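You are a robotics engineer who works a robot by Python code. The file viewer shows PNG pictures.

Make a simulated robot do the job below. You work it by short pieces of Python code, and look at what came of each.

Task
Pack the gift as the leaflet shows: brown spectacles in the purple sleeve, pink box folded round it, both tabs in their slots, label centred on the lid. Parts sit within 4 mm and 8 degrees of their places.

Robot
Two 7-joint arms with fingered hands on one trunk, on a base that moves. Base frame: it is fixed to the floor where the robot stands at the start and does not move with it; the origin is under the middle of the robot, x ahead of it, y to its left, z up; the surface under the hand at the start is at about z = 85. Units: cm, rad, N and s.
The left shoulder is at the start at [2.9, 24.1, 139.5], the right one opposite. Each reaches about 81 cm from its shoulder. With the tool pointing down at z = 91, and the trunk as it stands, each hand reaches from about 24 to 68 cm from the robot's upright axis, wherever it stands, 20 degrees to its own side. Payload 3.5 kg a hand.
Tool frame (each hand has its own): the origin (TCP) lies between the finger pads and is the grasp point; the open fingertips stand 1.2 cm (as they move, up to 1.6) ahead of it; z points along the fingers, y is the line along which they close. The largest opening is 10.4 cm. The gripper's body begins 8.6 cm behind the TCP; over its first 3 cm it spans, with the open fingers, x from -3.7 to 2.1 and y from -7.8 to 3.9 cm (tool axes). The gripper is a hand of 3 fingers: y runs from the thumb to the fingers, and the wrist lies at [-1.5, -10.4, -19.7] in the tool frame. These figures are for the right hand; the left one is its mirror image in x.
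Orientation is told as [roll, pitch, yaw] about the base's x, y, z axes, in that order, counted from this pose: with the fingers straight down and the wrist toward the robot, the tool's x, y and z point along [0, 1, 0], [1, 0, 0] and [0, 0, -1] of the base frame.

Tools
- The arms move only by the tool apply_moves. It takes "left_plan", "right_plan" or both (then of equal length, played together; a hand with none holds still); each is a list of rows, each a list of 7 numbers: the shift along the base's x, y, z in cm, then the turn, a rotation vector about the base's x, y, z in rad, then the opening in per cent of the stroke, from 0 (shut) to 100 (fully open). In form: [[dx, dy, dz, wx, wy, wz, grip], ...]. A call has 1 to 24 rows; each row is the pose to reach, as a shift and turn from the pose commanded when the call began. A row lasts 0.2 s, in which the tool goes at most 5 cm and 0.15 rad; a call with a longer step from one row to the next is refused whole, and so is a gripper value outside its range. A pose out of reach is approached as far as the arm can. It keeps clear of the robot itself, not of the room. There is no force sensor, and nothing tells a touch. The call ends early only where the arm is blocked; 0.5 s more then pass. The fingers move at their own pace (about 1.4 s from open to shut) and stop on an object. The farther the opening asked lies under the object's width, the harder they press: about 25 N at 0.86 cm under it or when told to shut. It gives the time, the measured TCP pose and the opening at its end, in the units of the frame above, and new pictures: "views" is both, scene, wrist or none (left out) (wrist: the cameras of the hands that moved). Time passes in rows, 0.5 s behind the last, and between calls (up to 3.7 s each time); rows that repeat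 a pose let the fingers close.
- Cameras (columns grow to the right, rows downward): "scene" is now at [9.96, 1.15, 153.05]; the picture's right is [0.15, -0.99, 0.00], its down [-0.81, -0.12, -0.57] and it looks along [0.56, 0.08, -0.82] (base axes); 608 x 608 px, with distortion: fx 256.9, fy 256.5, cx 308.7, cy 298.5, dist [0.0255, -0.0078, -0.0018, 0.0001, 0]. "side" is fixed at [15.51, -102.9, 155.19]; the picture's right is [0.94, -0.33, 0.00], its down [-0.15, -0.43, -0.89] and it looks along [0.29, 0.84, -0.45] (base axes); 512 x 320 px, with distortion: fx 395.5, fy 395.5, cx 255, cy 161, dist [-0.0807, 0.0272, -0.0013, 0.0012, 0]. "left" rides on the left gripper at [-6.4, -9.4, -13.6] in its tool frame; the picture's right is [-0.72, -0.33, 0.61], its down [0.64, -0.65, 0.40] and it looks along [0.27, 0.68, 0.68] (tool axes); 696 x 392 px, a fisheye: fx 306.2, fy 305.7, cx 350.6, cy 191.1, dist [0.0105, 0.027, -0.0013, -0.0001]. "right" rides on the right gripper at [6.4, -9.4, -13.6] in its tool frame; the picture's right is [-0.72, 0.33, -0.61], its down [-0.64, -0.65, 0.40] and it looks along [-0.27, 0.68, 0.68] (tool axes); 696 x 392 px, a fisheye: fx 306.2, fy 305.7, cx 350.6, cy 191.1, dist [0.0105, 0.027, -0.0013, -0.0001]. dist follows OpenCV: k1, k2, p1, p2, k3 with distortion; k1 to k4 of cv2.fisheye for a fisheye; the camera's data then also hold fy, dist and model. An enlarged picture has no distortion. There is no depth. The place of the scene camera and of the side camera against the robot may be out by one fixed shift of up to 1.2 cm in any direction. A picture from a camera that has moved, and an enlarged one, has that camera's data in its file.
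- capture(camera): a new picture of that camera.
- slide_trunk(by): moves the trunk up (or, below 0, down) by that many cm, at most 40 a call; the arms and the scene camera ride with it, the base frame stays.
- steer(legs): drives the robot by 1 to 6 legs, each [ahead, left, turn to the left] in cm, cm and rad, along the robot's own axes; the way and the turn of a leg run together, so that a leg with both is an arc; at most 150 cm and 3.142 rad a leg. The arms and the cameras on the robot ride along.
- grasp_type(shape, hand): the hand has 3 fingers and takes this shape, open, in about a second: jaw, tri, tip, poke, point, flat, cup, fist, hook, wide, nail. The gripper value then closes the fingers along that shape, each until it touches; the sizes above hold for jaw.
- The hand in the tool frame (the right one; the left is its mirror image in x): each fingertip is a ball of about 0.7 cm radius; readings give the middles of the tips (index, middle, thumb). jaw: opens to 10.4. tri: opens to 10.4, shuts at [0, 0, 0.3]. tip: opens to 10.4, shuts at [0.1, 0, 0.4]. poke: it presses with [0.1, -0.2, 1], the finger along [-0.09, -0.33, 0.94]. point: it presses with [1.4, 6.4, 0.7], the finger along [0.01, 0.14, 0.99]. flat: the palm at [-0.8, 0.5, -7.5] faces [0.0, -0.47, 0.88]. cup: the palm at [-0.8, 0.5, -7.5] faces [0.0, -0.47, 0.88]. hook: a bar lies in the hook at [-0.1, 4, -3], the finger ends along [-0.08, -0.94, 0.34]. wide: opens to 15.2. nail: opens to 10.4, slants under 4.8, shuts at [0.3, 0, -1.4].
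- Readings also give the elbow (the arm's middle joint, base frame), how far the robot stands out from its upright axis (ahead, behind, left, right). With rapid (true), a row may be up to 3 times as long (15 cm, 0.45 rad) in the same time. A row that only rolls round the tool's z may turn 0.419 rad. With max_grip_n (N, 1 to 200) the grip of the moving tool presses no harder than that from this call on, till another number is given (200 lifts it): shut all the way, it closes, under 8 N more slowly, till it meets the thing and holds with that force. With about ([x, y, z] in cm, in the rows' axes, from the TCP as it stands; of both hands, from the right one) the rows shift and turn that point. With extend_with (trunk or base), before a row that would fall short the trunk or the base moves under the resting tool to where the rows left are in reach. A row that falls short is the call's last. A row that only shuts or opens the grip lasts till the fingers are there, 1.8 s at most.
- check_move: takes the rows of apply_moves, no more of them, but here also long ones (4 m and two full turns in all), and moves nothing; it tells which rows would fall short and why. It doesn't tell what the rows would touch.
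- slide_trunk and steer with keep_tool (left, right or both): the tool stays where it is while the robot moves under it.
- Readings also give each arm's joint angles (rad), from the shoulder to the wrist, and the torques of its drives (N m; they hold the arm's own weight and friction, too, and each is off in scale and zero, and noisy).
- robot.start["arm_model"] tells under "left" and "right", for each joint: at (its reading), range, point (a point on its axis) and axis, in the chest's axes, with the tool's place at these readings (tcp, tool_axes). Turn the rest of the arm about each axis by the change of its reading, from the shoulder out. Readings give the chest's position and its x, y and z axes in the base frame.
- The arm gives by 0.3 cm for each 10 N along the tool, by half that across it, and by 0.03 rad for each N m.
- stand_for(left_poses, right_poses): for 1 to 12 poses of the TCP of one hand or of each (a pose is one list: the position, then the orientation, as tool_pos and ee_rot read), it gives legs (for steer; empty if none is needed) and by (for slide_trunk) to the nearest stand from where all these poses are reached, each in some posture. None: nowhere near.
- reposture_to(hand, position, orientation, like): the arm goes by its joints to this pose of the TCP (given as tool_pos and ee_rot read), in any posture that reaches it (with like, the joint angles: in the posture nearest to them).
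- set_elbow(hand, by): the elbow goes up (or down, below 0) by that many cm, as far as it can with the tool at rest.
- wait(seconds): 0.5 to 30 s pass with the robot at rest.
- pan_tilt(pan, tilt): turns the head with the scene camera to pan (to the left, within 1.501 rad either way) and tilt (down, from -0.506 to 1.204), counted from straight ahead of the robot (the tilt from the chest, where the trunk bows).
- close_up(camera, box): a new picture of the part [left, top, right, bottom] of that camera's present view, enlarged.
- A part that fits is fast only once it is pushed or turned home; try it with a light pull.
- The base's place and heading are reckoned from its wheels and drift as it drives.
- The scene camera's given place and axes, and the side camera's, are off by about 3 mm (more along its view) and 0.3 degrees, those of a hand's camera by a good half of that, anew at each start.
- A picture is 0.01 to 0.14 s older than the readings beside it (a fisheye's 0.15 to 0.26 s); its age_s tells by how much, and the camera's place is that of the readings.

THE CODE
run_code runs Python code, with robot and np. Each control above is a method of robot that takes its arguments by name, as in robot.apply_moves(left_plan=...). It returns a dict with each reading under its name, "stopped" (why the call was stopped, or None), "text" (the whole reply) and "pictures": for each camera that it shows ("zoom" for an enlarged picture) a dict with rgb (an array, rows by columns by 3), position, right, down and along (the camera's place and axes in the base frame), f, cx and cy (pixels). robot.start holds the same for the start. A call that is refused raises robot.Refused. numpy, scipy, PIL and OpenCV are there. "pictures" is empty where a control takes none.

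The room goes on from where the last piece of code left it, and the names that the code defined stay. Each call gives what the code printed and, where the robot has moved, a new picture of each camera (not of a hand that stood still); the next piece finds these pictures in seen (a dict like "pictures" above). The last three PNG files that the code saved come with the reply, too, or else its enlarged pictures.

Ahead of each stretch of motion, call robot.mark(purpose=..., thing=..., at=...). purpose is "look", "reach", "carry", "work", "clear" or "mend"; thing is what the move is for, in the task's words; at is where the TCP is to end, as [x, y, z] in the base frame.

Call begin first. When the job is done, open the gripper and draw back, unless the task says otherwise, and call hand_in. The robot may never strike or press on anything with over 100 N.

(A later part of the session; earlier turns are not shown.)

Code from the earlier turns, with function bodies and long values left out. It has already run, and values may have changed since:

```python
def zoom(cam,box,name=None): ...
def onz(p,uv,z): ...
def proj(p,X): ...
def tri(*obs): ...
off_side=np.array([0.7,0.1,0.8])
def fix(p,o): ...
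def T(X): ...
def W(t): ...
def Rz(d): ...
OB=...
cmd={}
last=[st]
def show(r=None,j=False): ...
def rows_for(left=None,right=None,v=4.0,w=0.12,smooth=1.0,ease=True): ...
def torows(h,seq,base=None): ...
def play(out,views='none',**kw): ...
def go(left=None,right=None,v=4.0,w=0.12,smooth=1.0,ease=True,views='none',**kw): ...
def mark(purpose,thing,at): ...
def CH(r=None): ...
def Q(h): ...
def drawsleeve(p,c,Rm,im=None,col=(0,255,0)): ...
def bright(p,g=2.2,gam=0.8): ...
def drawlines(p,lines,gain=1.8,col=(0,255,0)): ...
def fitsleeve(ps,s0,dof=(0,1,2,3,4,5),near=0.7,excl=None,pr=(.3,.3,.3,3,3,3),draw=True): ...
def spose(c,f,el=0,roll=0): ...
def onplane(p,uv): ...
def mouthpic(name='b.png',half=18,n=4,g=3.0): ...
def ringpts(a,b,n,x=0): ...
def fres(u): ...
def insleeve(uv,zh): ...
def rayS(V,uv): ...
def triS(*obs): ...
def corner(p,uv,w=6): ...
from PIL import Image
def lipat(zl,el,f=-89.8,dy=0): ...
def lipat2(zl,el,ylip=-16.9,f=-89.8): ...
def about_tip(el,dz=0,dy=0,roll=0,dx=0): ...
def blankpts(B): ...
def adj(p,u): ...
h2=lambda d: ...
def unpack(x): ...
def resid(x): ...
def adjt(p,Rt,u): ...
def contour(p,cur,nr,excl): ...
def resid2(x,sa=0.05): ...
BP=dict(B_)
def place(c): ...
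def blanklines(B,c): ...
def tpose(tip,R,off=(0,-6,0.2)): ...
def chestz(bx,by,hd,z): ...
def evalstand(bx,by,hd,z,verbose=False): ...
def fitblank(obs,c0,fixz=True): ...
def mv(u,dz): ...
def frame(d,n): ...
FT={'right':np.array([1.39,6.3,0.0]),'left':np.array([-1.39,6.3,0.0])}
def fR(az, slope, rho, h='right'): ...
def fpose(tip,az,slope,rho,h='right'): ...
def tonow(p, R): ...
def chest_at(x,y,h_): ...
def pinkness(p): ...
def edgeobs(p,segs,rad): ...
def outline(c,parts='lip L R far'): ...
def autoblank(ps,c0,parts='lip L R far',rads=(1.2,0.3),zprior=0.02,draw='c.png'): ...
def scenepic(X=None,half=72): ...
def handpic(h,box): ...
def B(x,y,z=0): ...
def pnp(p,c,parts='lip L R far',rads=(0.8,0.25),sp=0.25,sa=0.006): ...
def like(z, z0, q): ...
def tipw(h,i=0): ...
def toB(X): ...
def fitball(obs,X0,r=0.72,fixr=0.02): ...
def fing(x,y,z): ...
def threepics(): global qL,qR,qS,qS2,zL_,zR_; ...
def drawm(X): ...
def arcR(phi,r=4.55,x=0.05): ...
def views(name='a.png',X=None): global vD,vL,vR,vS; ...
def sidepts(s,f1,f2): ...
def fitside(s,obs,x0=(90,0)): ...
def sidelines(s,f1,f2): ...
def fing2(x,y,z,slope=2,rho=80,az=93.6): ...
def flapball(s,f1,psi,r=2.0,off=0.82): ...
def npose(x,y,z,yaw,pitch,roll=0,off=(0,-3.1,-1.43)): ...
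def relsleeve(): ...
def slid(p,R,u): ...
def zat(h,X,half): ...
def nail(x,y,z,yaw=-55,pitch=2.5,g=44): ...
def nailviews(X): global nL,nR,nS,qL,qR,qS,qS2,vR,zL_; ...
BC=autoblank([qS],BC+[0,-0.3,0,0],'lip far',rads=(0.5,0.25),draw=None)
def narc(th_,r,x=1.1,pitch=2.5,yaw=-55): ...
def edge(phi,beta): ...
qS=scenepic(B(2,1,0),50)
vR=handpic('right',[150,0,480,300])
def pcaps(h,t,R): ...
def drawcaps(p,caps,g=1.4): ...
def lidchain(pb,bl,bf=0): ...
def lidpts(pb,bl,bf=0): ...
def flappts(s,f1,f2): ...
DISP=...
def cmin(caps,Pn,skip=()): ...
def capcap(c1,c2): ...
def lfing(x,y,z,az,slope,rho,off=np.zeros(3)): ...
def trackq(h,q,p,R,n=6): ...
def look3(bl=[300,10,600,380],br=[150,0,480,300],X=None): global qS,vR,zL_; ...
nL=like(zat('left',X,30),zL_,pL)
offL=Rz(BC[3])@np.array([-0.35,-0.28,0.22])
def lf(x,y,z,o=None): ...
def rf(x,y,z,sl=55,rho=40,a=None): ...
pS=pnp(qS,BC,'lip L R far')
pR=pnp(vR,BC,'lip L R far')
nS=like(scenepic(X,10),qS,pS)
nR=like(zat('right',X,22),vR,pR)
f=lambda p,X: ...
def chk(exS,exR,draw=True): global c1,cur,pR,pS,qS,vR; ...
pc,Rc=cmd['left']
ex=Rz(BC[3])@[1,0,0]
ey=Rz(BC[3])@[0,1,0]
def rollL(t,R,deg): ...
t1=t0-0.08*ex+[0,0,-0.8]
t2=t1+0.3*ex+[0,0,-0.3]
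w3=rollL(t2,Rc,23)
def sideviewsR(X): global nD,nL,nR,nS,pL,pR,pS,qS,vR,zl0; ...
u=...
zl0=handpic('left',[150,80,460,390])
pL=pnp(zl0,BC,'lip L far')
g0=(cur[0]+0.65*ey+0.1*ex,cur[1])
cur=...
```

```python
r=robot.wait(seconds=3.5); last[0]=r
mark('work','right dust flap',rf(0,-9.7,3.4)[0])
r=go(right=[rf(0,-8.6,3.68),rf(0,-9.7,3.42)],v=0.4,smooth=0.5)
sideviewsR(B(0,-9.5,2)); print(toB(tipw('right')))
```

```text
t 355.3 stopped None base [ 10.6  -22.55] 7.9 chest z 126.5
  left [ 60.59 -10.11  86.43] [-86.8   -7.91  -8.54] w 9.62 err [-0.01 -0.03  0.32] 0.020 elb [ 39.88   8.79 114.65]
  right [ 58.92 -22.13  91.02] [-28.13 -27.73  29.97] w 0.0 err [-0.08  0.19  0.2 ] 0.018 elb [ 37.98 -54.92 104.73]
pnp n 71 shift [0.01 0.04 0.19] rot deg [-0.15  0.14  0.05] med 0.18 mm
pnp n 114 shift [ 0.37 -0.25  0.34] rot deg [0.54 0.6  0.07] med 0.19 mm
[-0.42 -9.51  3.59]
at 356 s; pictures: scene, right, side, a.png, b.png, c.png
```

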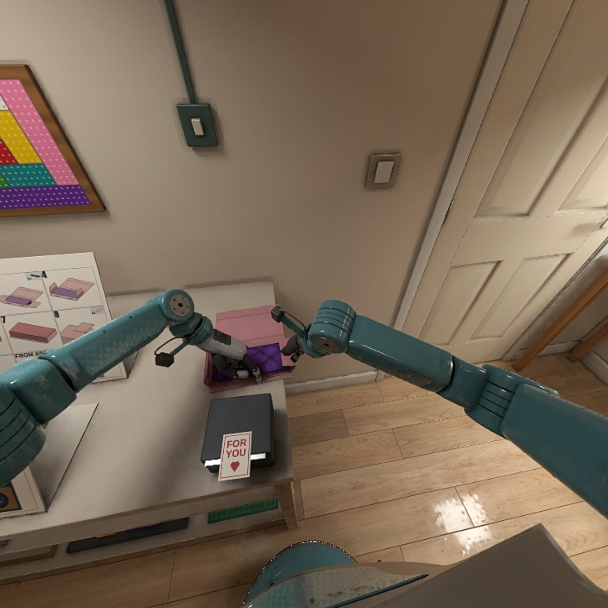

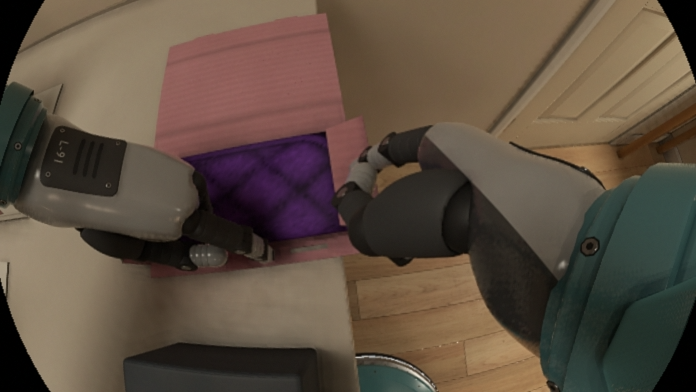

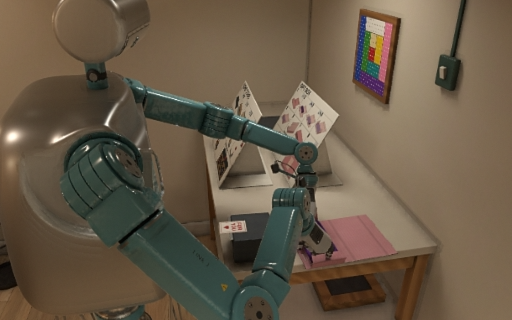

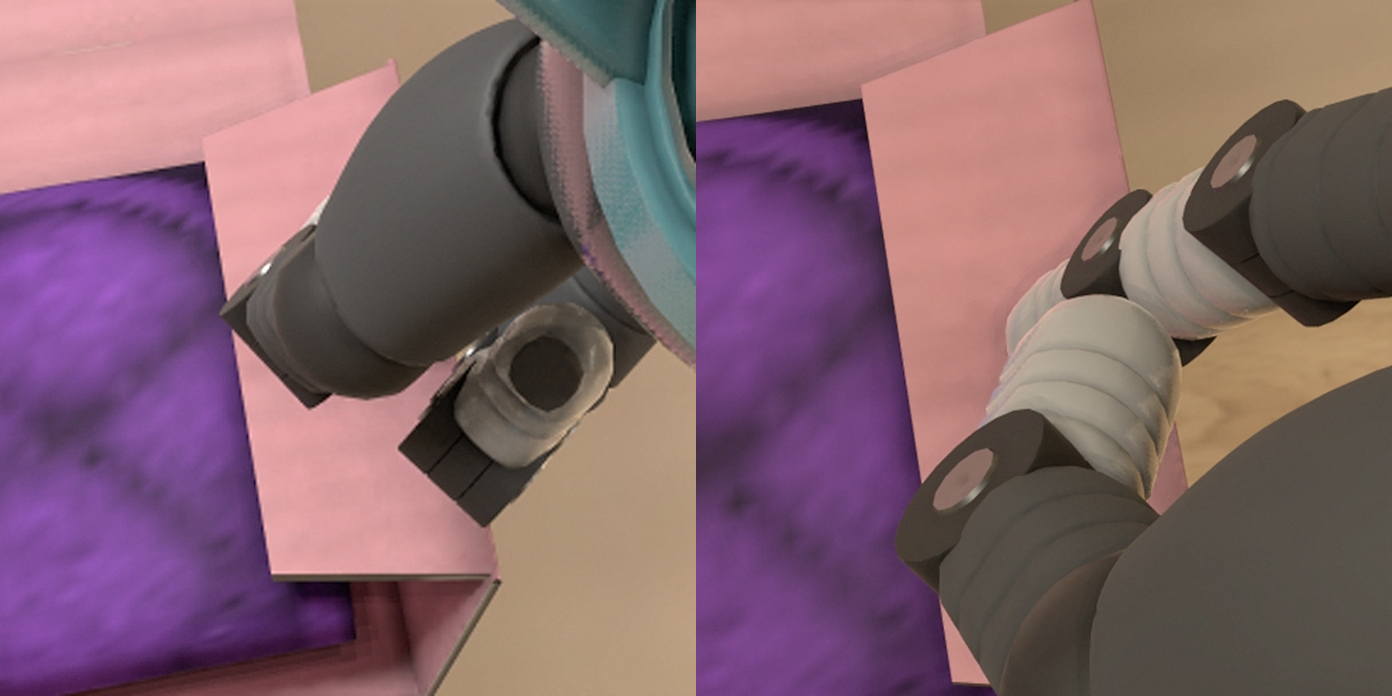

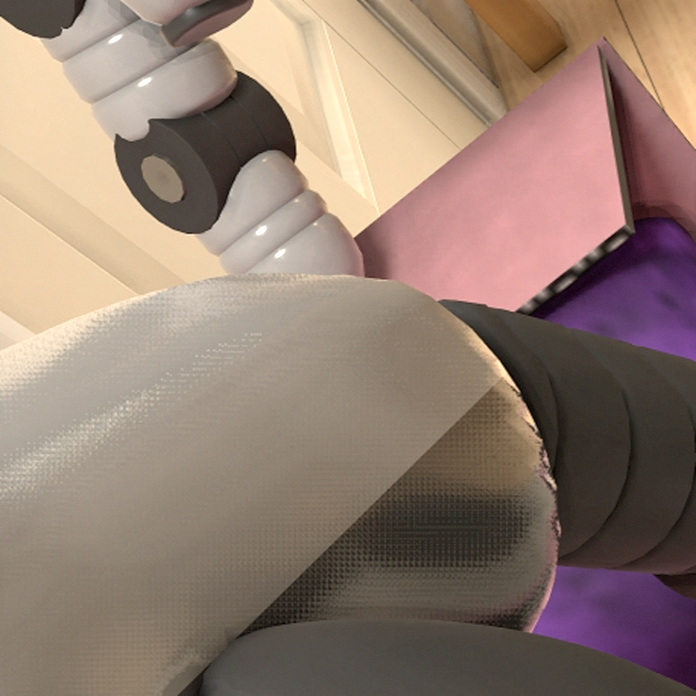

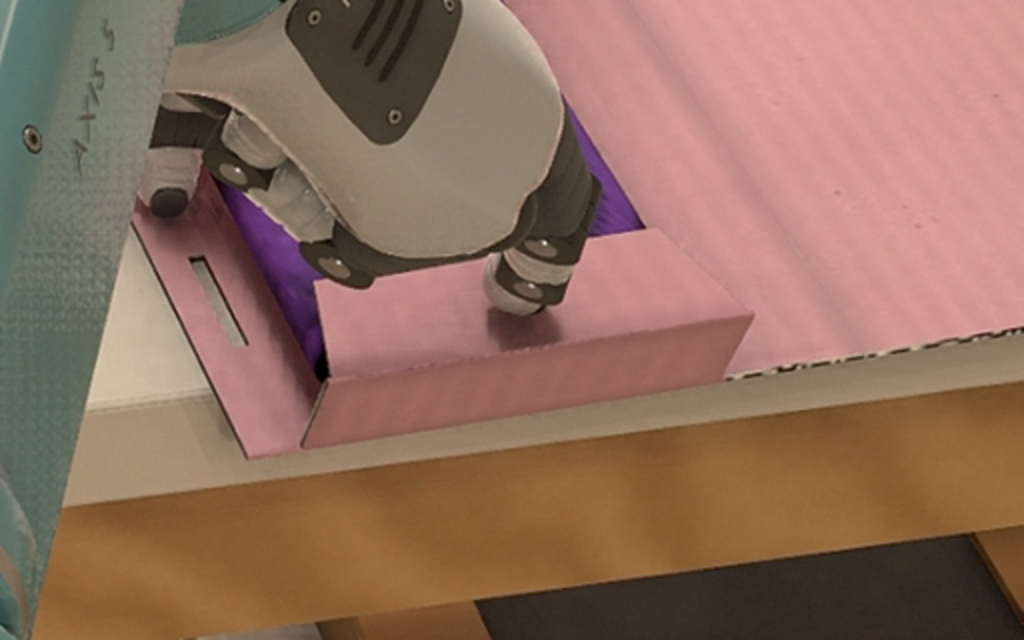

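```python
u=fitside(-1,[(nS,{'2b':(203,139),'2f':(272,577),'1f':(496,579),'1b':(393,61)},608/696),(nR,{'2b':(165,86),'2f':(255,683)},1)],(70,110))
print({k:toB(v) for k,v in sidepts(-1,*u).items()})
r=robot.wait(seconds=4.0); last[0]=r; show(j=True)
```

```text
wall 67.2 flap 114.1 res px 3.9
{'0f': array([-4.68, -9.72, -0.09]), '0b': array([ 4.68, -9.72, -0.09]), '1f': array([ -4.68, -10.87,   2.62]), '1b': array([  4.68, -10.87,   2.62]), '2f': array([-3.88, -7.89,  2.56]), '2b': array([ 3.88, -7.89,  2.56])}
t 359.9 stopped None base [ 10.6  -22.55] 7.9 chest z 126.5
  left [ 60.61 -10.09  86.41] [-86.91  -7.91  -8.54] w 9.62 err [ 0.01 -0.02  0.3 ] 0.020 elb [ 39.88   8.79 114.65]
     q [ 1.24  0.18 -1.46  0.81  1.78 -1.19 -1.11] tq [12.16 -0.41  2.45  0.71 -0.52  0.49 -0.02] tips [[-1.31, 6.26, -0.04], [1.07, -0.63, -5.8], [-1.65, 3.2, -2.64]]
  right [ 59.   -22.24  91.05] [-28.41 -27.85  29.91] w 9.6 err [0.   0.07 0.23] 0.016 elb [ 38.09 -54.65 104.97]
     q [ 0.7   0.48 -0.9   1.85  0.57 -1.43  1.87] tq [ 8.02  0.79  2.72  2.76  0.28  0.05 -0.05] tips [[1.31, 6.3, -0.01], [-1.04, -0.73, -5.68], [1.76, 3.06, -2.68]]
at 360 s; pictures: scene, side
```

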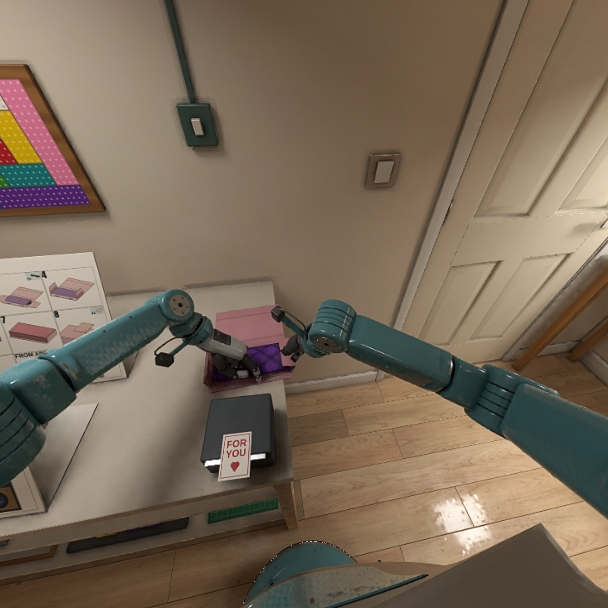

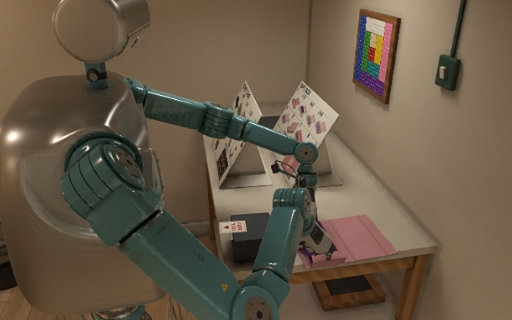

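```python
from scipy.optimize import brentq
def natural(th_,d,bias=0):
    bl=brentq(lambda b:(th_-b)-b*(d+3.3*np.cos(np.radians(b)))/d,0,th_) if th_>0 else 0.
    return th_-bl-bias,bl+bias
def lidball(pb,bl,d,off=0.8):
    P=lidchain(pb,bl); a=np.radians(pb+bl); return P[1]+d*np.array([np.cos(a),np.sin(a)])+off*np.array([np.sin(a),-np.cos(a)])
cp,ca=CH(); q=Q('right')
WAY=[rf(0,-11.6,5.6),rf(4,-14.5,6,40,52),rf(12,-14,2,15,72),rf(16.4,-11.3,-1.3,2,80)]
for th_ in(0,10,30,50,70,90,110,125,140,160,180):
    d=8.3-2.2*th_/180; pb,bl=natural(th_,d); x,z=lidball(pb,bl,d); WAY.append(rf(x,-9.5 if th_<=10 else -8.5,z,2,80)); print(th_,round(pb),round(bl),round(x,2),round(z,2))
for p,R,g in WAY:
    q,e,mg,pts,tn=trackq('right',q,p,R); c=pcaps('right',p,R)
    print(toB(p+R@FT['right']).round(1),q,'%.2f %.2f'%(e,mg),'wr',pts[5].round(0),'el',pts[3].round(0),*cmin(c,OB['table']),*cmin(c,flappts(-1,63,68)),*cmin(c,DISP))
# table edge against the blank
for p,uvs in((pR,None),):
    Image.fromarray(drawlines(p,[[[40,-21.9,85],[95,-21.9,85]]]+blanklines(BP,BC)[:1],1.3)).save('a.png')
```

```text
0 0 0 16.4 -0.89
10 6 4 16.28 0.88
30 18 12 15.22 4.18
50 29 21 13.24 6.89
70 41 29 10.6 8.78
90 52 38 7.64 9.71
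110 63 47 4.69 9.65
125 70 55 2.69 9.02
140 77 63 1.0 7.98
160 85 75 -0.6 6.12
180 90 90 -1.3 4.01
[ -0.2 -11.8   5.6] [ 0.72  0.54 -0.85  1.91  0.65 -1.48  1.85] 0.00 0.53 wr [ 53. -33. 112.] el [ 38. -56. 106.] 7.8 index 1.7 index 8.1 th2
[  3.8 -14.7   6. ] [ 0.7   0.57 -0.66  1.72  0.93 -1.33  1.8 ] 0.00 0.68 wr [ 59. -40. 112.] el [ 38. -58. 106.] 12.2 index 4.1 index 14.0 mid2
[ 11.8 -14.2   2. ] [ 0.92  0.32 -0.48  0.77  1.37 -1.25  1.37] 0.00 0.72 wr [ 71. -46. 105.] el [ 43. -50. 109.] 16.6 mid1 6.7 mid1 21.2 mid2
[ 16.2 -11.5  -1.3] [ 1.17  0.13 -0.41  0.04  1.54 -1.29  1.  ] 7.27 0.00 wr [ 71. -45. 100.] el [ 47. -44. 115.] 18.9 mid1 8.5 mid1 24.9 mid1
[16.2 -9.7 -0.9] [ 1.17  0.1  -0.45  0.04  1.58 -1.27  1.02] 7.01 0.00 wr [ 71. -43. 100.] el [ 47. -43. 115.] 18.2 mid1 7.8 mid1 24.2 mid1
[16.1 -9.7  0.8] [ 1.2   0.1  -0.48  0.03  1.61 -1.28  1.04] 5.97 0.00 wr [ 72. -44. 102.] el [ 47. -43. 115.] 18.3 mid1 7.6 mid1 24.1 mid1
[15.  -8.7  4.1] [ 1.21  0.12 -0.55  0.13  1.67 -1.29  1.14] 3.01 0.09 wr [ 73. -43. 104.] el [ 47. -44. 115.] 17.9 mid1 7.5 mid1 22.7 mid1
[13.1 -8.7  6.8] [ 1.26  0.13 -0.55  0.09  1.67 -1.32  1.14] 0.00 0.06 wr [ 74. -44. 106.] el [ 48. -44. 117.] 17.4 mid1 7.3 mid1 21.0 mid1
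[10.4 -8.7  8.7] [ 2.97 -0.4  -0.47  0.03  1.72 -1.88 -3.  ] 90.14 0.00 wr [ 29. -21. 178.] el [ 22. -32. 153.] 16.5 mid1 6.9 index 18.8 mid1
[ 7.5 -8.7  9.7] [ 2.97 -0.4  -0.55  0.03  1.6  -1.86 -3.  ] 87.11 0.00 wr [ 29. -21. 178.] el [ 22. -32. 153.] 15.1 index 5.4 index 16.5 mid1
[ 4.5 -8.7  9.6] [ 2.97 -0.4  -0.52  0.03  1.6  -1.87 -3.  ] 85.89 0.00 wr [ 29. -21. 178.] el [ 22. -32. 153.] 12.8 index 4.2 index 14.0 mid1
[ 2.5 -8.7  9. ] [ 2.97 -0.4  -0.5   0.03  1.6  -1.87 -3.  ] 85.63 0.00 wr [ 29. -21. 178.] el [ 22. -32. 153.] 11.0 index 3.6 index 12.3 mid1
[ 0.8 -8.7  7.9] [ 2.97 -0.4  -0.47  0.03  1.6  -1.88 -3.  ] 85.92 0.00 wr [ 29. -21. 178.] el [ 22. -32. 153.] 9.2 index 2.5 index 10.7 mid1
[-0.8 -8.7  6.1] [ 2.97 -0.4  -0.44  0.03  1.59 -1.88 -3.  ] 87.00 0.00 wr [ 29. -21. 178.] el [ 22. -32. 153.] 6.8 index 0.7 index 9.3 mid1
[-1.5 -8.7  4. ] [ 2.97 -0.4  -0.42  0.03  1.59 -1.88 -3.  ] 88.68 0.00 wr [ 29. -21. 178.] el [ 22. -32. 153.] 4.8 index -0.6 index 8.7 mid1
at 360 s; pictures: a.png
```

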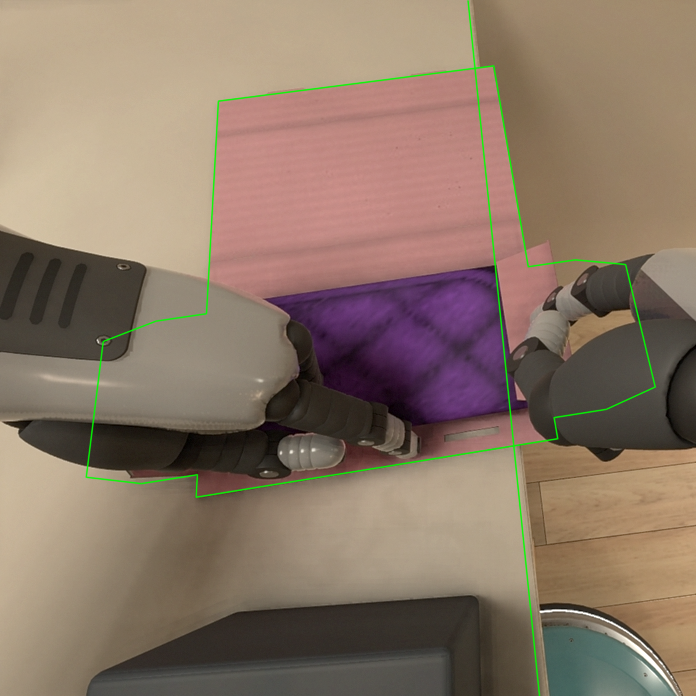

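```python
print(toB(np.array([79.5,-22.2,85])),OB['table'].min(0),OB['table'].max(0))
for rho in(25,40,50):
  for x0 in(15,16.2):
    q=Q('right')
    for w_ in [rf(4,-14.5,6,35,rho),rf(x0,-11.3,-1.2,4,rho,90),rf(x0,-9.5,-0.9,4,rho,90)]:
        q,e,mg,pts,tn=trackq('right',q,*w_[:2])
    c=pcaps('right',*w_[:2])
    print(rho,x0,q,'%.2f %.2f'%(e,mg),'wr',pts[5].round(0),'el',pts[3].round(0),[(n,toB(b).round(1)) for n,a,b,r_ in c if n in('mid1','mid2','cam')],toB(c[5][1]).round(1))
```

```text
[14.51 -8.42  0.04] [ 38.4 -21.5  76. ] [60. 60. 85.]
25 15 [ 0.82  0.13 -0.26  0.33  1.9  -0.96 -0.09] 2.27 0.30 wr [ 64. -44.  90.] el [ 42. -45. 106.] [('mid1', array([ 10.9, -13.6,  -1.7])), ('mid2', array([  8.4, -13.8,  -0.4])), ('cam', array([  2.9, -25.7,  12.1]))] [ 12.1 -12.5   1. ]
25 16.2 [ 0.83  0.12 -0.25  0.33  1.88 -0.96 -0.07] 3.52 0.30 wr [ 65. -44.  90.] el [ 42. -45. 106.] [('mid1', array([ 12.1, -13.6,  -1.7])), ('mid2', array([  9.6, -13.8,  -0.4])), ('cam', array([  4.1, -25.7,  12.1]))] [ 13.3 -12.5   1. ]
40 15 [ 0.89  0.14 -0.3   0.31  1.74 -0.98  0.29] 0.95 0.28 wr [ 67. -44.  93.] el [ 43. -45. 108.] [('mid1', array([ 10.8, -13.5,  -0.7])), ('mid2', array([  8.7, -13.7,   1.2])), ('cam', array([  6.3, -25.6,  14.6]))] [ 12.6 -12.4   1.6]
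40 16.2 [ 0.89  0.14 -0.32  0.33  1.75 -0.97  0.32] 2.35 0.30 wr [ 67. -44.  93.] el [ 43. -45. 108.] [('mid1', array([ 12. , -13.5,  -0.7])), ('mid2', array([  9.9, -13.7,   1.2])), ('cam', array([  7.5, -25.6,  14.6]))] [ 13.8 -12.4   1.6]
50 15 [ 1.02  0.12 -0.33  0.14  1.7  -1.03  0.44] 0.97 0.11 wr [ 68. -44.  95.] el [ 45. -44. 111.] [('mid1', array([ 10.8, -13.4,   0. ])), ('mid2', array([  9.1, -13.6,   2.2])), ('cam', array([  9. , -25.7,  15.8]))] [ 13.1 -12.4   1.9]
50 16.2 [ 1.04  0.1  -0.38  0.1   1.75 -1.03  0.42] 2.34 0.06 wr [ 68. -44.  95.] el [ 45. -44. 111.] [('mid1', array([ 12. , -13.4,   0. ])), ('mid2', array([ 10.3, -13.6,   2.2])), ('cam', array([ 10.2, -25.7,  15.8]))] [ 14.3 -12.4   1.9]
at 360 s; pictures: none, as the robot has not moved
```

```python
def lidway(x0=14.3,a0=78,rho=35):
    o=[]
    for th_,d,a,y in[(0,x0-8.1,a0,-9.55),(12,x0-8.0,a0,-9.5),(30,6.7,a0+2,-8.75),(50,7.1,a0+6,-8.55),(70,7.3,a0+10,-8.5),(90,7.2,90,-8.5),(108,7.0,92,-8.5),(122,6.85,92,-8.5)]:
        pb,bl=natural(th_,d); x,z=lidball(pb,bl,d); o.append(rf(x,y,z,4,rho,a))
    return o
for a0 in(72,80):
    q=Q('right'); print(a0)
    for w_ in [rf(0,-11.6,5.6),rf(4,-14.5,6,35,37,88),rf(12,-13.5,1.5,12,35,a0+2),rf(14.0,-11.2,-1.25,4,35,a0)]+lidway(a0=a0):
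        q,e,mg,pts,tn=trackq('right',q,*w_[:2]); c=pcaps('right',*w_[:2])
        print(toB(w_[0]+w_[1]@FT['right']).round(1),q,'%.2f %.2f'%(e,mg),'wr',pts[5].round(0),'el',pts[3].round(0),*cmin(c,flappts(-1,63,68)),*cmin(c,DISP))
rr=torows('right',[rf(0,-11.6,5.6),rf(4,-14.5,6,35,37,88),rf(12,-13.5,1.5,12,35,78),rf(14.0,-11.2,-1.25,4,35,76)]+lidway(a0=76))
print(robot.check_move(right_plan=rr)['text'])
```

```text
72
[ -0.2 -11.8   5.6] [ 0.72  0.54 -0.85  1.91  0.65 -1.48  1.85] 0.00 0.53 wr [ 53. -33. 112.] el [ 38. -56. 106.] 1.7 index 8.1 th2
[  3.8 -14.7   6. ] [ 0.56  0.68 -0.65  1.79  0.93 -1.03  1.64] 0.00 0.72 wr [ 56. -43. 109.] el [ 35. -61. 106.] 4.1 index 13.7 th2
[ 11.8 -13.7   1.5] [ 0.51  0.46 -0.59  1.3   1.26 -0.48  1.27] 0.00 0.86 wr [ 59. -43.  97.] el [ 34. -55. 102.] 3.7 mid2 16.9 th3
[ 13.8 -11.4  -1.3] [ 0.53  0.25 -0.44  0.97  1.71 -0.47  0.64] 0.00 0.65 wr [ 60. -41.  91.] el [ 35. -49. 101.] 2.4 th3 17.0 th3
[14.1 -9.7 -0.9] [ 0.55  0.22 -0.47  0.96  1.68 -0.44  0.67] 0.00 0.62 wr [ 60. -40.  91.] el [ 35. -49. 101.] 1.0 th3 15.7 wrist
[14.2 -9.7  0.8] [ 0.55  0.27 -0.53  1.05  1.6  -0.41  0.84] 0.00 0.67 wr [ 60. -40.  93.] el [ 35. -50. 101.] 1.4 mid3 15.7 wrist
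[14.  -8.9  3.5] [ 0.57  0.33 -0.59  1.16  1.49 -0.42  1.04] 0.00 0.73 wr [ 61. -40.  96.] el [ 36. -51. 102.] 2.2 mid2 15.6 wrist
[12.7 -8.7  6.4] [ 0.57  0.41 -0.61  1.29  1.46 -0.49  1.13] 0.00 0.81 wr [ 60. -41.  99.] el [ 36. -54. 102.] 3.4 mid2 15.9 th3
[10.4 -8.7  8.6] [ 0.55  0.48 -0.61  1.42  1.47 -0.55  1.19] 0.00 0.88 wr [ 59. -42. 101.] el [ 35. -56. 103.] 3.9 mid1 15.2 mid2
[ 7.5 -8.7  9.7] [ 0.54  0.54 -0.58  1.46  1.62 -0.69  1.04] 0.00 0.94 wr [ 59. -44. 102.] el [ 35. -57. 103.] 4.8 mid1 13.8 mid2
[ 4.8 -8.7  9.7] [ 0.48  0.58 -0.57  1.55  1.63 -0.69  1.05] 0.00 0.96 wr [ 58. -45. 102.] el [ 33. -59. 103.] 4.3 index 12.1 mid2
[ 2.9 -8.7  9.2] [ 0.42  0.61 -0.57  1.63  1.61 -0.66  1.07] 0.00 0.89 wr [ 56. -45. 102.] el [ 32. -60. 103.] 3.7 index 10.6 mid2
80
[ -0.2 -11.8   5.6] [ 0.72  0.54 -0.85  1.91  0.65 -1.48  1.85] 0.00 0.53 wr [ 53. -33. 112.] el [ 38. -56. 106.] 1.7 index 8.1 th2
[  3.8 -14.7   6. ] [ 0.56  0.68 -0.65  1.79  0.93 -1.03  1.64] 0.00 0.72 wr [ 56. -43. 109.] el [ 35. -61. 106.] 4.1 index 13.7 th2
[ 11.8 -13.7   1.5] [ 0.56  0.44 -0.54  1.17  1.54 -0.65  0.91] 0.00 0.85 wr [ 61. -46.  97.] el [ 36. -55. 103.] 4.7 mid2 18.1 th3
[ 13.8 -11.4  -1.3] [ 0.62  0.23 -0.37  0.78  1.79 -0.69  0.44] 0.00 0.63 wr [ 62. -44.  91.] el [ 37. -49. 102.] 3.4 th2 18.2 th3
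[14.1 -9.7 -0.9] [ 0.63  0.2  -0.39  0.78  1.77 -0.67  0.46] 0.00 0.61 wr [ 63. -42.  91.] el [ 37. -48. 102.] 2.3 th3 17.6 th3
[14.2 -9.7  0.8] [ 0.62  0.24 -0.43  0.89  1.73 -0.64  0.59] 0.00 0.65 wr [ 63. -42.  93.] el [ 37. -49. 102.] 2.1 mid2 17.6 th3
[14.  -8.9  3.5] [ 0.62  0.3  -0.49  1.01  1.67 -0.65  0.74] 0.00 0.70 wr [ 63. -42.  96.] el [ 37. -50. 103.] 2.8 mid2 17.3 th3
[12.7 -8.7  6.4] [ 0.62  0.37 -0.51  1.14  1.65 -0.71  0.84] 0.00 0.77 wr [ 63. -43.  99.] el [ 37. -52. 103.] 4.2 mid1 17.1 th3
[10.4 -8.7  8.6] [ 0.6   0.44 -0.52  1.27  1.65 -0.76  0.91] 0.00 0.84 wr [ 62. -44. 101.] el [ 37. -55. 103.] 4.5 mid1 16.0 mid2
[ 7.5 -8.7  9.7] [ 0.52  0.51 -0.54  1.46  1.59 -0.72  1.04] 0.00 0.92 wr [ 59. -44. 102.] el [ 35. -57. 103.] 4.8 mid1 13.8 mid2
[ 4.8 -8.7  9.7] [ 0.46  0.56 -0.53  1.55  1.6  -0.72  1.05] 0.00 0.96 wr [ 58. -45. 102.] el [ 33. -58. 103.] 4.3 index 12.1 mid2
[ 2.9 -8.7  9.2] [ 0.4   0.58 -0.53  1.63  1.58 -0.69  1.07] 0.00 0.89 wr [ 56. -45. 102.] el [ 32. -59. 102.] 3.7 index 10.6 mid2
every row is in reach
right fingertips at the last pose, as now bent (base frame): [[63.3, -33.0, 94.3], [56.2, -38.7, 96.4], [60.9, -35.7, 96.5]]
at 360 s; pictures: scene, side
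```

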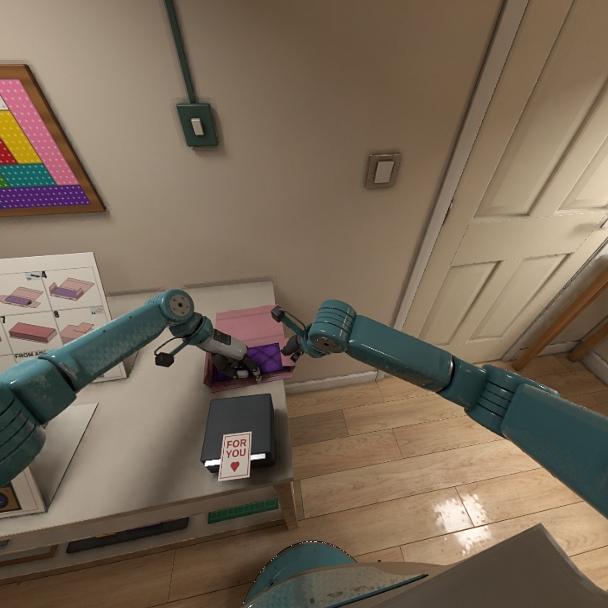

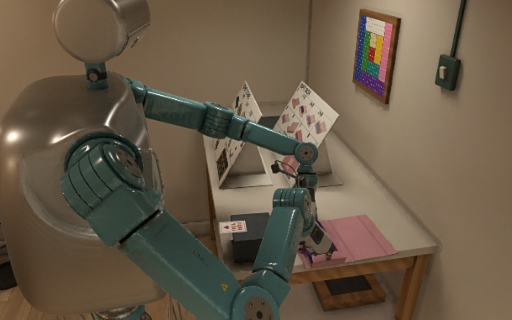

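```python
LH=(10,55,10)
pc,Rc=cmd['left']
WL=[(pc-0.3*ex+[0,0,0.9],Rc,100),lf(-5.0,-1.2,4.0,(5,85,0)),lf(-2.2,-0.2,4.3,(8,62,7)),lf(-1.3,0,3.6,LH)]
WR=[rf(0,-11.7,5.7),rf(4,-14.5,6,35,37,88),rf(12.5,-13.5,1.5,12,35,82),rf(15.0,-11.1,-1.3,4,35,80)]
o=rows_for(WL,WR,v=2.6,w=0.11,smooth=0.7)
print([float(capcap(pcaps('left',*a[:2]),pcaps('right',*b[:2]))[0]) for a,b in zip(o['left'],o['right'])])
print([float(cmin(pcaps('left',*a[:2]),DISP)[0]) for a in o['left']],[float(cmin(pcaps('right',*a[:2]),flappts(-1,63,68))[0]) for a in o['right']],[float(cmin(pcaps('left',*a[:2]),flappts(1,72,45))[0]) for a in o['left']])
print([toB(a[0]+a[1]@FT['left']-offL).round(1) for a in o['left']])
print([(a,float(cmin(pcaps('left',*lf(-1.3,0,3.05,LH)[:2]),lidpts(*natural(a,7)))[0])) for a in(115,120,125,130)])
```

```text
[5.3, 6.4, 7.9, 9.6, 11.4, 12.9, 14.0, 15.1, 15.6, 15.6, 15.5, 15.4]
[4.2, 4.0, 3.7, 3.4, 3.2, 3.4, 3.7, 4.1, 4.2, 4.1, 4.0, 3.9] [-0.4, 1.0, 2.3, 3.1, 3.6, 3.4, 3.5, 4.6, 4.6, 3.9, 3.9, 3.9] [2.3, 2.6, 3.2, 3.9, 4.6, 4.8, 4.7, 4.4, 4.2, 3.9, 3.8, 3.7]
[array([-4.9, -1.5,  0.4]), array([-5. , -1.5,  1. ]), array([-5.1, -1.4,  1.8]), array([-5. , -1.3,  2.7]), array([-4.9, -1.2,  3.5]), array([-4.6, -1. ,  4. ]), array([-3.9, -0.8,  4.1]), array([-3.2, -0.5,  4.2]), array([-2.5, -0.3,  4.2]), array([-1.9, -0.1,  4. ]), array([-1.5, -0. ,  3.7]), array([-1.3,  0. ,  3.6])]
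[(115, 3.9), (120, 3.0), (125, 2.2), (130, 1.2)]
at 360 s; pictures: none, as the robot has not moved
```

```python
mark('reach','lid of the pink box',WR[-1][0])
r=play(o); show()
qS=scenepic(B(5,-1,0),56); c1=autoblank([qS],BC,'lip L R far',draw=None); pS=pnp(qS,BC,'lip L R far')
vR=handpic('right',[90,40,430,380]); pR=pnp(vR,BC,'lip L R far')
Xr=tipw('right'); print(toB(Xr),toB(tipw('left')))
Image.fromarray(drawlines(pS,blanklines(BP,BC)[:1],1.4)).save('a.png'); Image.fromarray(drawlines(pR,blanklines(BP,BC)[:1],1.4)).save('b.png')
p0=fix(robot.capture(camera='side')['pictures']['side'],off_side); u=proj(p0,W(B(9,-9,0)))[0]; nD=fix(zoom('side',[int(u[0]-56),int(u[1]-35),int(u[0]+56),int(u[1]+35)]),off_side)
Image.fromarray(bright(nD,1.5)).resize((1024,640),Image.BICUBIC).save('c.png')
```

```text
t 362.8 stopped None base [ 10.6  -22.55] 7.9 chest z 126.64
  left [63.34 -8.52 90.98] [-83.65 -12.38  35.64] w 0.02 err [-0.13  0.14  0.06] 0.005 elb [ 35.92  18.73 115.92]
  right [ 73.82 -24.4   86.22] [ -2.69 -35.24  90.64] w 9.6 err [-0.01  0.2  -0.06] 0.006 elb [ 38.56 -47.36 103.18]
blank [ 64.74 -14.29  84.95   2.25] n [129] med res 0.19 mm
pnp n 128 shift [ 0.06 -0.01  0.29] rot deg [-0.1   0.21  0.04] med 0.17 mm
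pnp n 84 shift [ 0.16 -0.27  0.11] rot deg [ 0.08 -0.09 -0.04] med 0.15 mm
[ 14.64 -10.91  -1.35] [-1.75 -0.11  3.96]
at 363 s; pictures: scene, right, left, side, a.png, b.png, c.png
```

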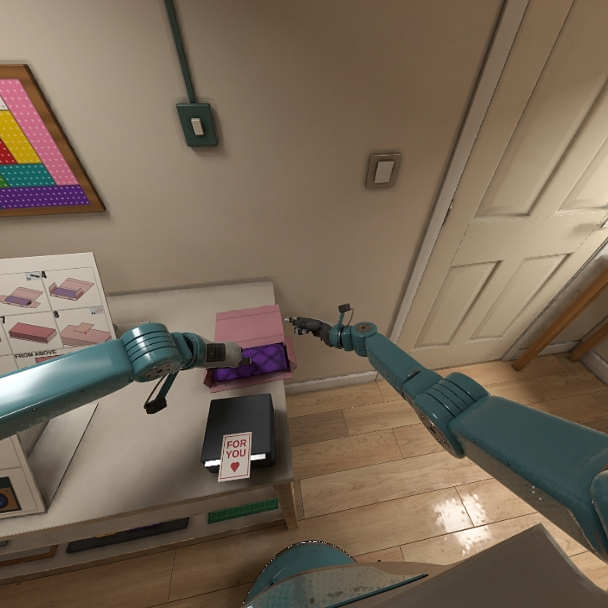

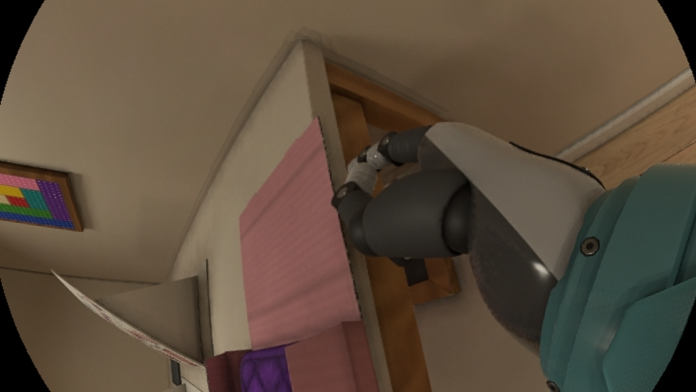

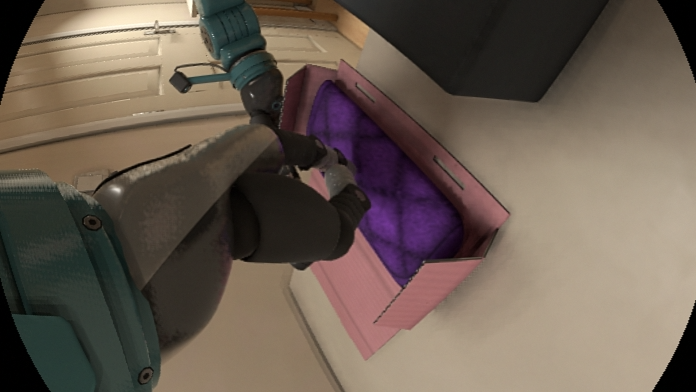

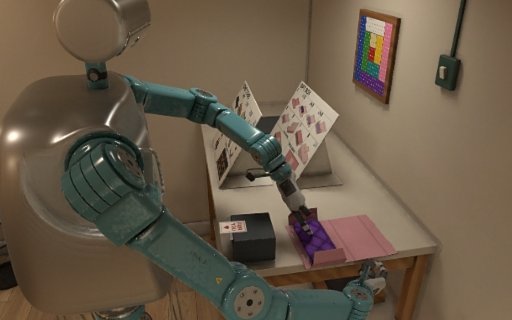

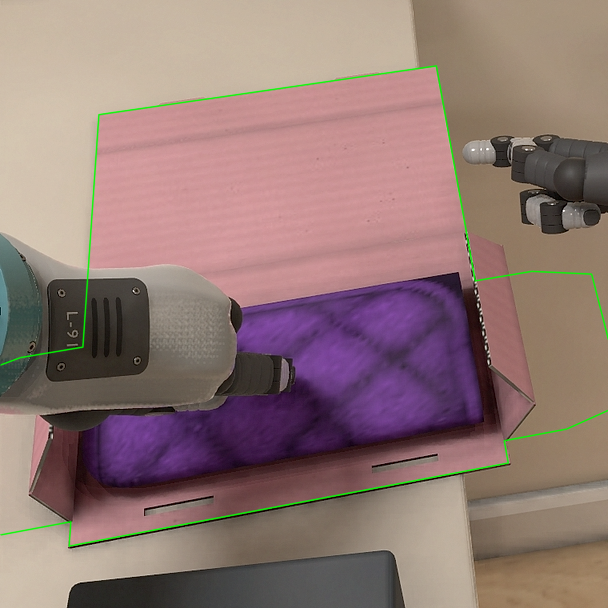

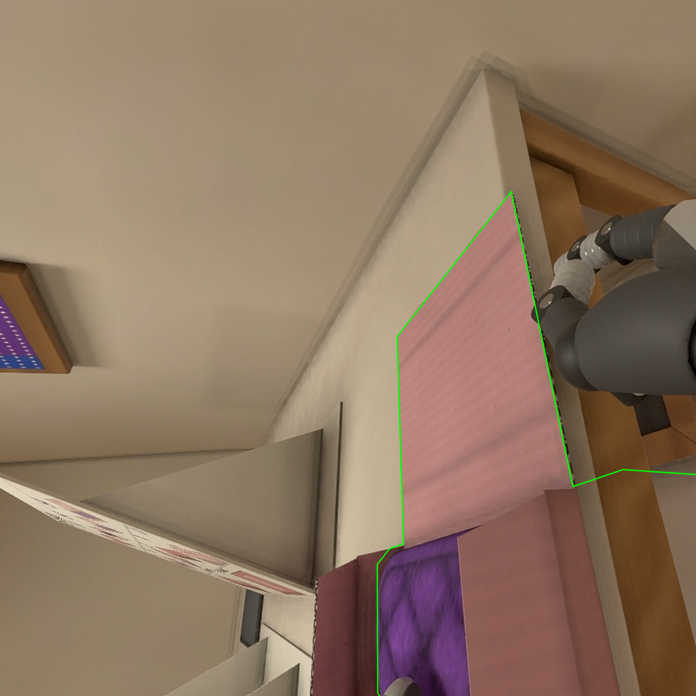

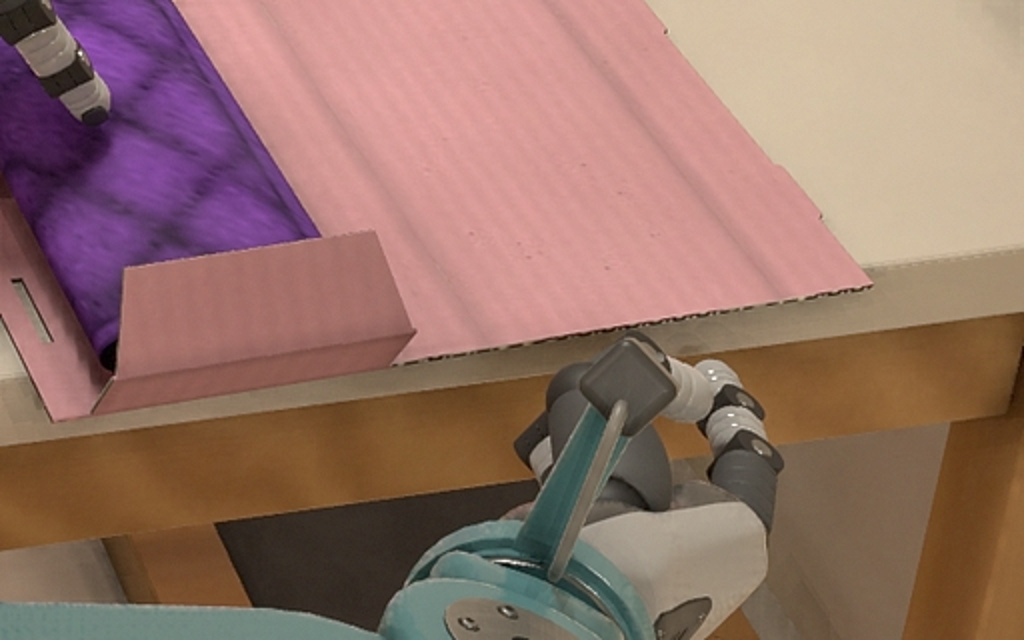

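```python
pD=pnp(nD,BC,'lip far',sp=0.5)
u=fitside(-1,[(pS,{'2b':(466,232),'2f':(489,364),'1f':(535,404),'1b':(503,245)},1),(pR,{'2b':(458,537),'1b':(546,490)},1),(pD,{'2f':(123,268),'2b':(374,231),'1b':(416,330),'1f':(114,376)},0.5)],(63,68))
print({k:toB(v) for k,v in sidepts(-1,*u).items()})
mS=like(scenepic(Xr,9),qS,pS); mR=like(zat('right',Xr,22),vR,pR)
u_=proj(p0,W(Xr))[0]; mD=like(fix(zoom('side',[int(u_[0]-16),int(u_[1]-10),int(u_[0]+16),int(u_[1]+10)]),off_side),nD,pD)
Xre=Xr+Rz(BC[3])@[0.3,0.0,-0.1]
Image.fromarray(np.hstack([f(mS,Xre),f(mR,Xre)])).save('a.png'); Image.fromarray(drawcaps(mD,[('t',Xre,Xre,0.72)],1.5)).save('b.png')
print('table edge',[toB(T(onz(pS,uv,85.0))) if onz(pS,uv,85.0).ndim==1 else toB(T(onz(pS,uv,85.0))[0]) for uv in[(416,60),(412,10),(464,480),(470,560)]])
zl0=handpic('left',[250,30,560,340]); pL=pnp(zl0,BC,'lip L far'); Image.fromarray(bright(pL,1.5)).save('c.png')
```

```text
pnp n 34 shift [0.02 0.09 0.1 ] rot deg [ 0.12  0.14 -0.19] med 0.14 mm
wall 60.9 flap 63.5 res px 4.0
{'0f': array([-4.68, -9.72, -0.09]), '0b': array([ 4.68, -9.72, -0.09]), '1f': array([ -4.68, -11.16,   2.48]), '1b': array([  4.68, -11.16,   2.48]), '2f': array([-3.88, -9.48,  4.94]), '2b': array([ 3.88, -9.48,  4.94])}
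table edge [array([21.45, -8.62,  0.04]), array([25.95, -8.88,  0.04]), array([-6.32, -7.64,  0.04]), array([-10.14,  -7.37,   0.04])]
pnp n 94 shift [-0.07 -0.05  0.07] rot deg [-0.01  0.23  0.16] med 0.17 mm
at 363 s; pictures: a.png, b.png, c.png
```

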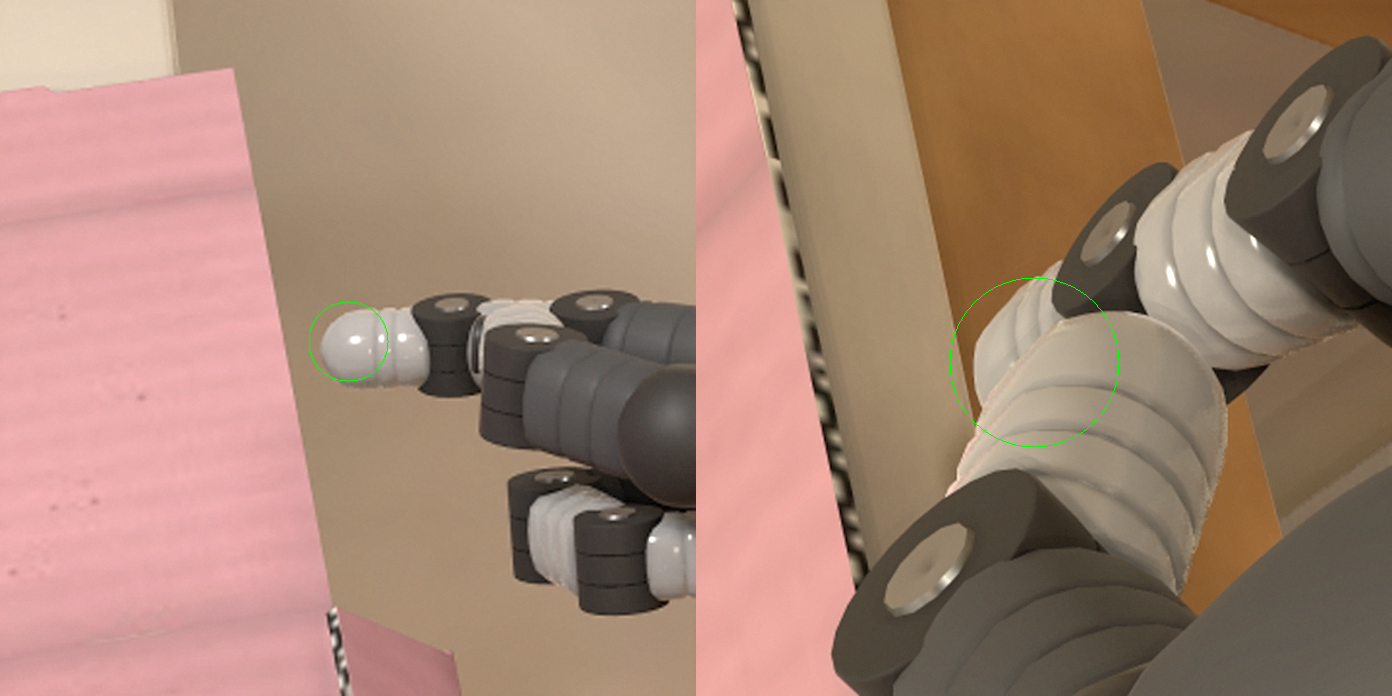

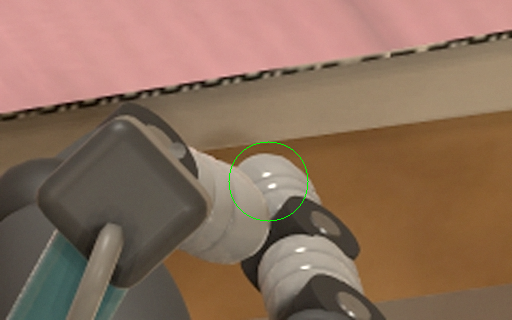

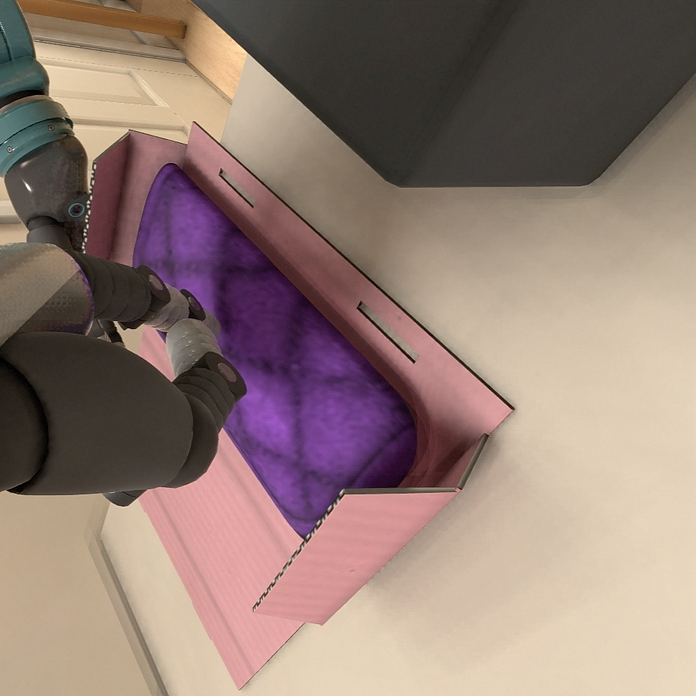

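```python
Xb,res=tri((mS,np.array([360,349])*608/696),(mD,(275,194)),(mR,(359,372))); Xb=T(Xb); print('ball',toB(Xb),res)
dR=np.array([15.0,-11.1,-1.3])-toB(Xb); print(dR)
def rl(th_,d,y,a,sl=4,rho=35,bias=0,k=1.0):
    pb,bl=natural(th_,d,bias); x,z=lidball(pb,bl,d); return rf(x+k*dR[0],y+k*dR[1],z+k*dR[2],sl,rho,a)
assert np.abs(dR).max()<0.45
mark('work','back wall and lid of the pink box',rl(60,7.45,-8.5,87)[0])
r=go(left=[lf(-1.3,0,2.68,LH)],right=[rf(15.1+dR[0],-9.5+dR[1],-1.2+dR[2],4,35,80)],v=0.6,smooth=0)
r=go(right=[rl(0,7.1,-9.45,80),rl(12,7.2,-9.42,80),rl(28,7.35,-8.7,82),rl(44,7.45,-8.55,85),rl(60,7.45,-8.5,87)],v=1.1,smooth=0.4)
def lidviews(X=None):
    global qS,nD,vR,zl0,p0
    X=B(4,-2,4) if X is None else X
    qS=scenepic(X,56); p0=fix(robot.capture(camera='side')['pictures']['side'],off_side); u=proj(p0,W(X+[0,-4,0]))[0]; nD=fix(zoom('side',[int(u[0]-64),int(u[1]-40),int(u[0]+64),int(u[1]+40)]),off_side)
    vR=handpic('right',[90,40,430,380]); zl0=handpic('left',[230,30,560,360])
    g=lambda p:np.array(Image.fromarray(bright(p,1.45)).resize((696,696),Image.BICUBIC))
    Image.fromarray(np.hstack([g(qS),g(vR)])).save('a.png'); Image.fromarray(bright(nD,1.5)).resize((1024,640),Image.BICUBIC).save('b.png'); Image.fromarray(g(zl0)).save('c.png')
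lidviews(); show(j=True)
```

```text
ball [ 14.87 -11.07  -1.57] [0.03 0.1  0.09]
[ 0.13 -0.03  0.27]
t 364.2 stopped None base [ 10.6  -22.55] 7.9 chest z 126.64
  left [63.42 -8.53 90.29] [-83.93 -11.75  35.7 ] w 9.59 err [-0.05  0.12  0.29] 0.012 elb [ 35.64  18.77 115.73]
  right [ 73.88 -22.84  86.73] [ -2.8  -35.29  90.47] w 9.6 err [-0.11  0.19  0.08] 0.004 elb [ 38.94 -46.93 103.52]
t 367.1 stopped None base [ 10.6  -22.55] 7.9 chest z 126.63
  left [63.45 -8.48 90.47] [-83.76 -11.34  35.87] w 0.0 err [-0.02  0.17  0.47] 0.017 elb [ 35.61  18.84 115.58]
  right [ 70.66 -22.83  95.85] [  3.84 -35.29  90.13] w 0.0 err [-0.11  0.08  0.14] 0.003 elb [ 36.67 -53.71 103.54]
t 367.1 stopped None base [ 10.6  -22.55] 7.9 chest z 126.63
  left [63.45 -8.48 90.47] [-83.76 -11.34  35.87] w 0.0 err [-0.02  0.17  0.47] 0.017 elb [ 35.61  18.84 115.58]
     q [ 1.25  0.54 -1.6   1.64  0.86 -0.71 -0.54] tq [ 9.    0.37  2.78  1.06  0.22 -0.49 -0.13] tips [[-1.41, 6.29, -0.03], [1.07, -0.63, -5.8], [-1.65, 3.2, -2.64]]
  right [ 70.66 -22.83  95.85] [  3.84 -35.29  90.13] w 0.0 err [-0.11  0.08  0.14] 0.003 elb [ 36.67 -53.71 103.54]
     q [ 0.61  0.41 -0.54  1.23  1.63 -0.7   0.93] tq [11.73  1.56  3.81  4.54  0.54  0.25 -0.16] tips [[1.4, 6.34, -0.02], [-1.04, -0.73, -5.68], [1.76, 3.06, -2.68]]
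at 367 s; pictures: scene, right, left, side, a.png, b.png, c.png
```

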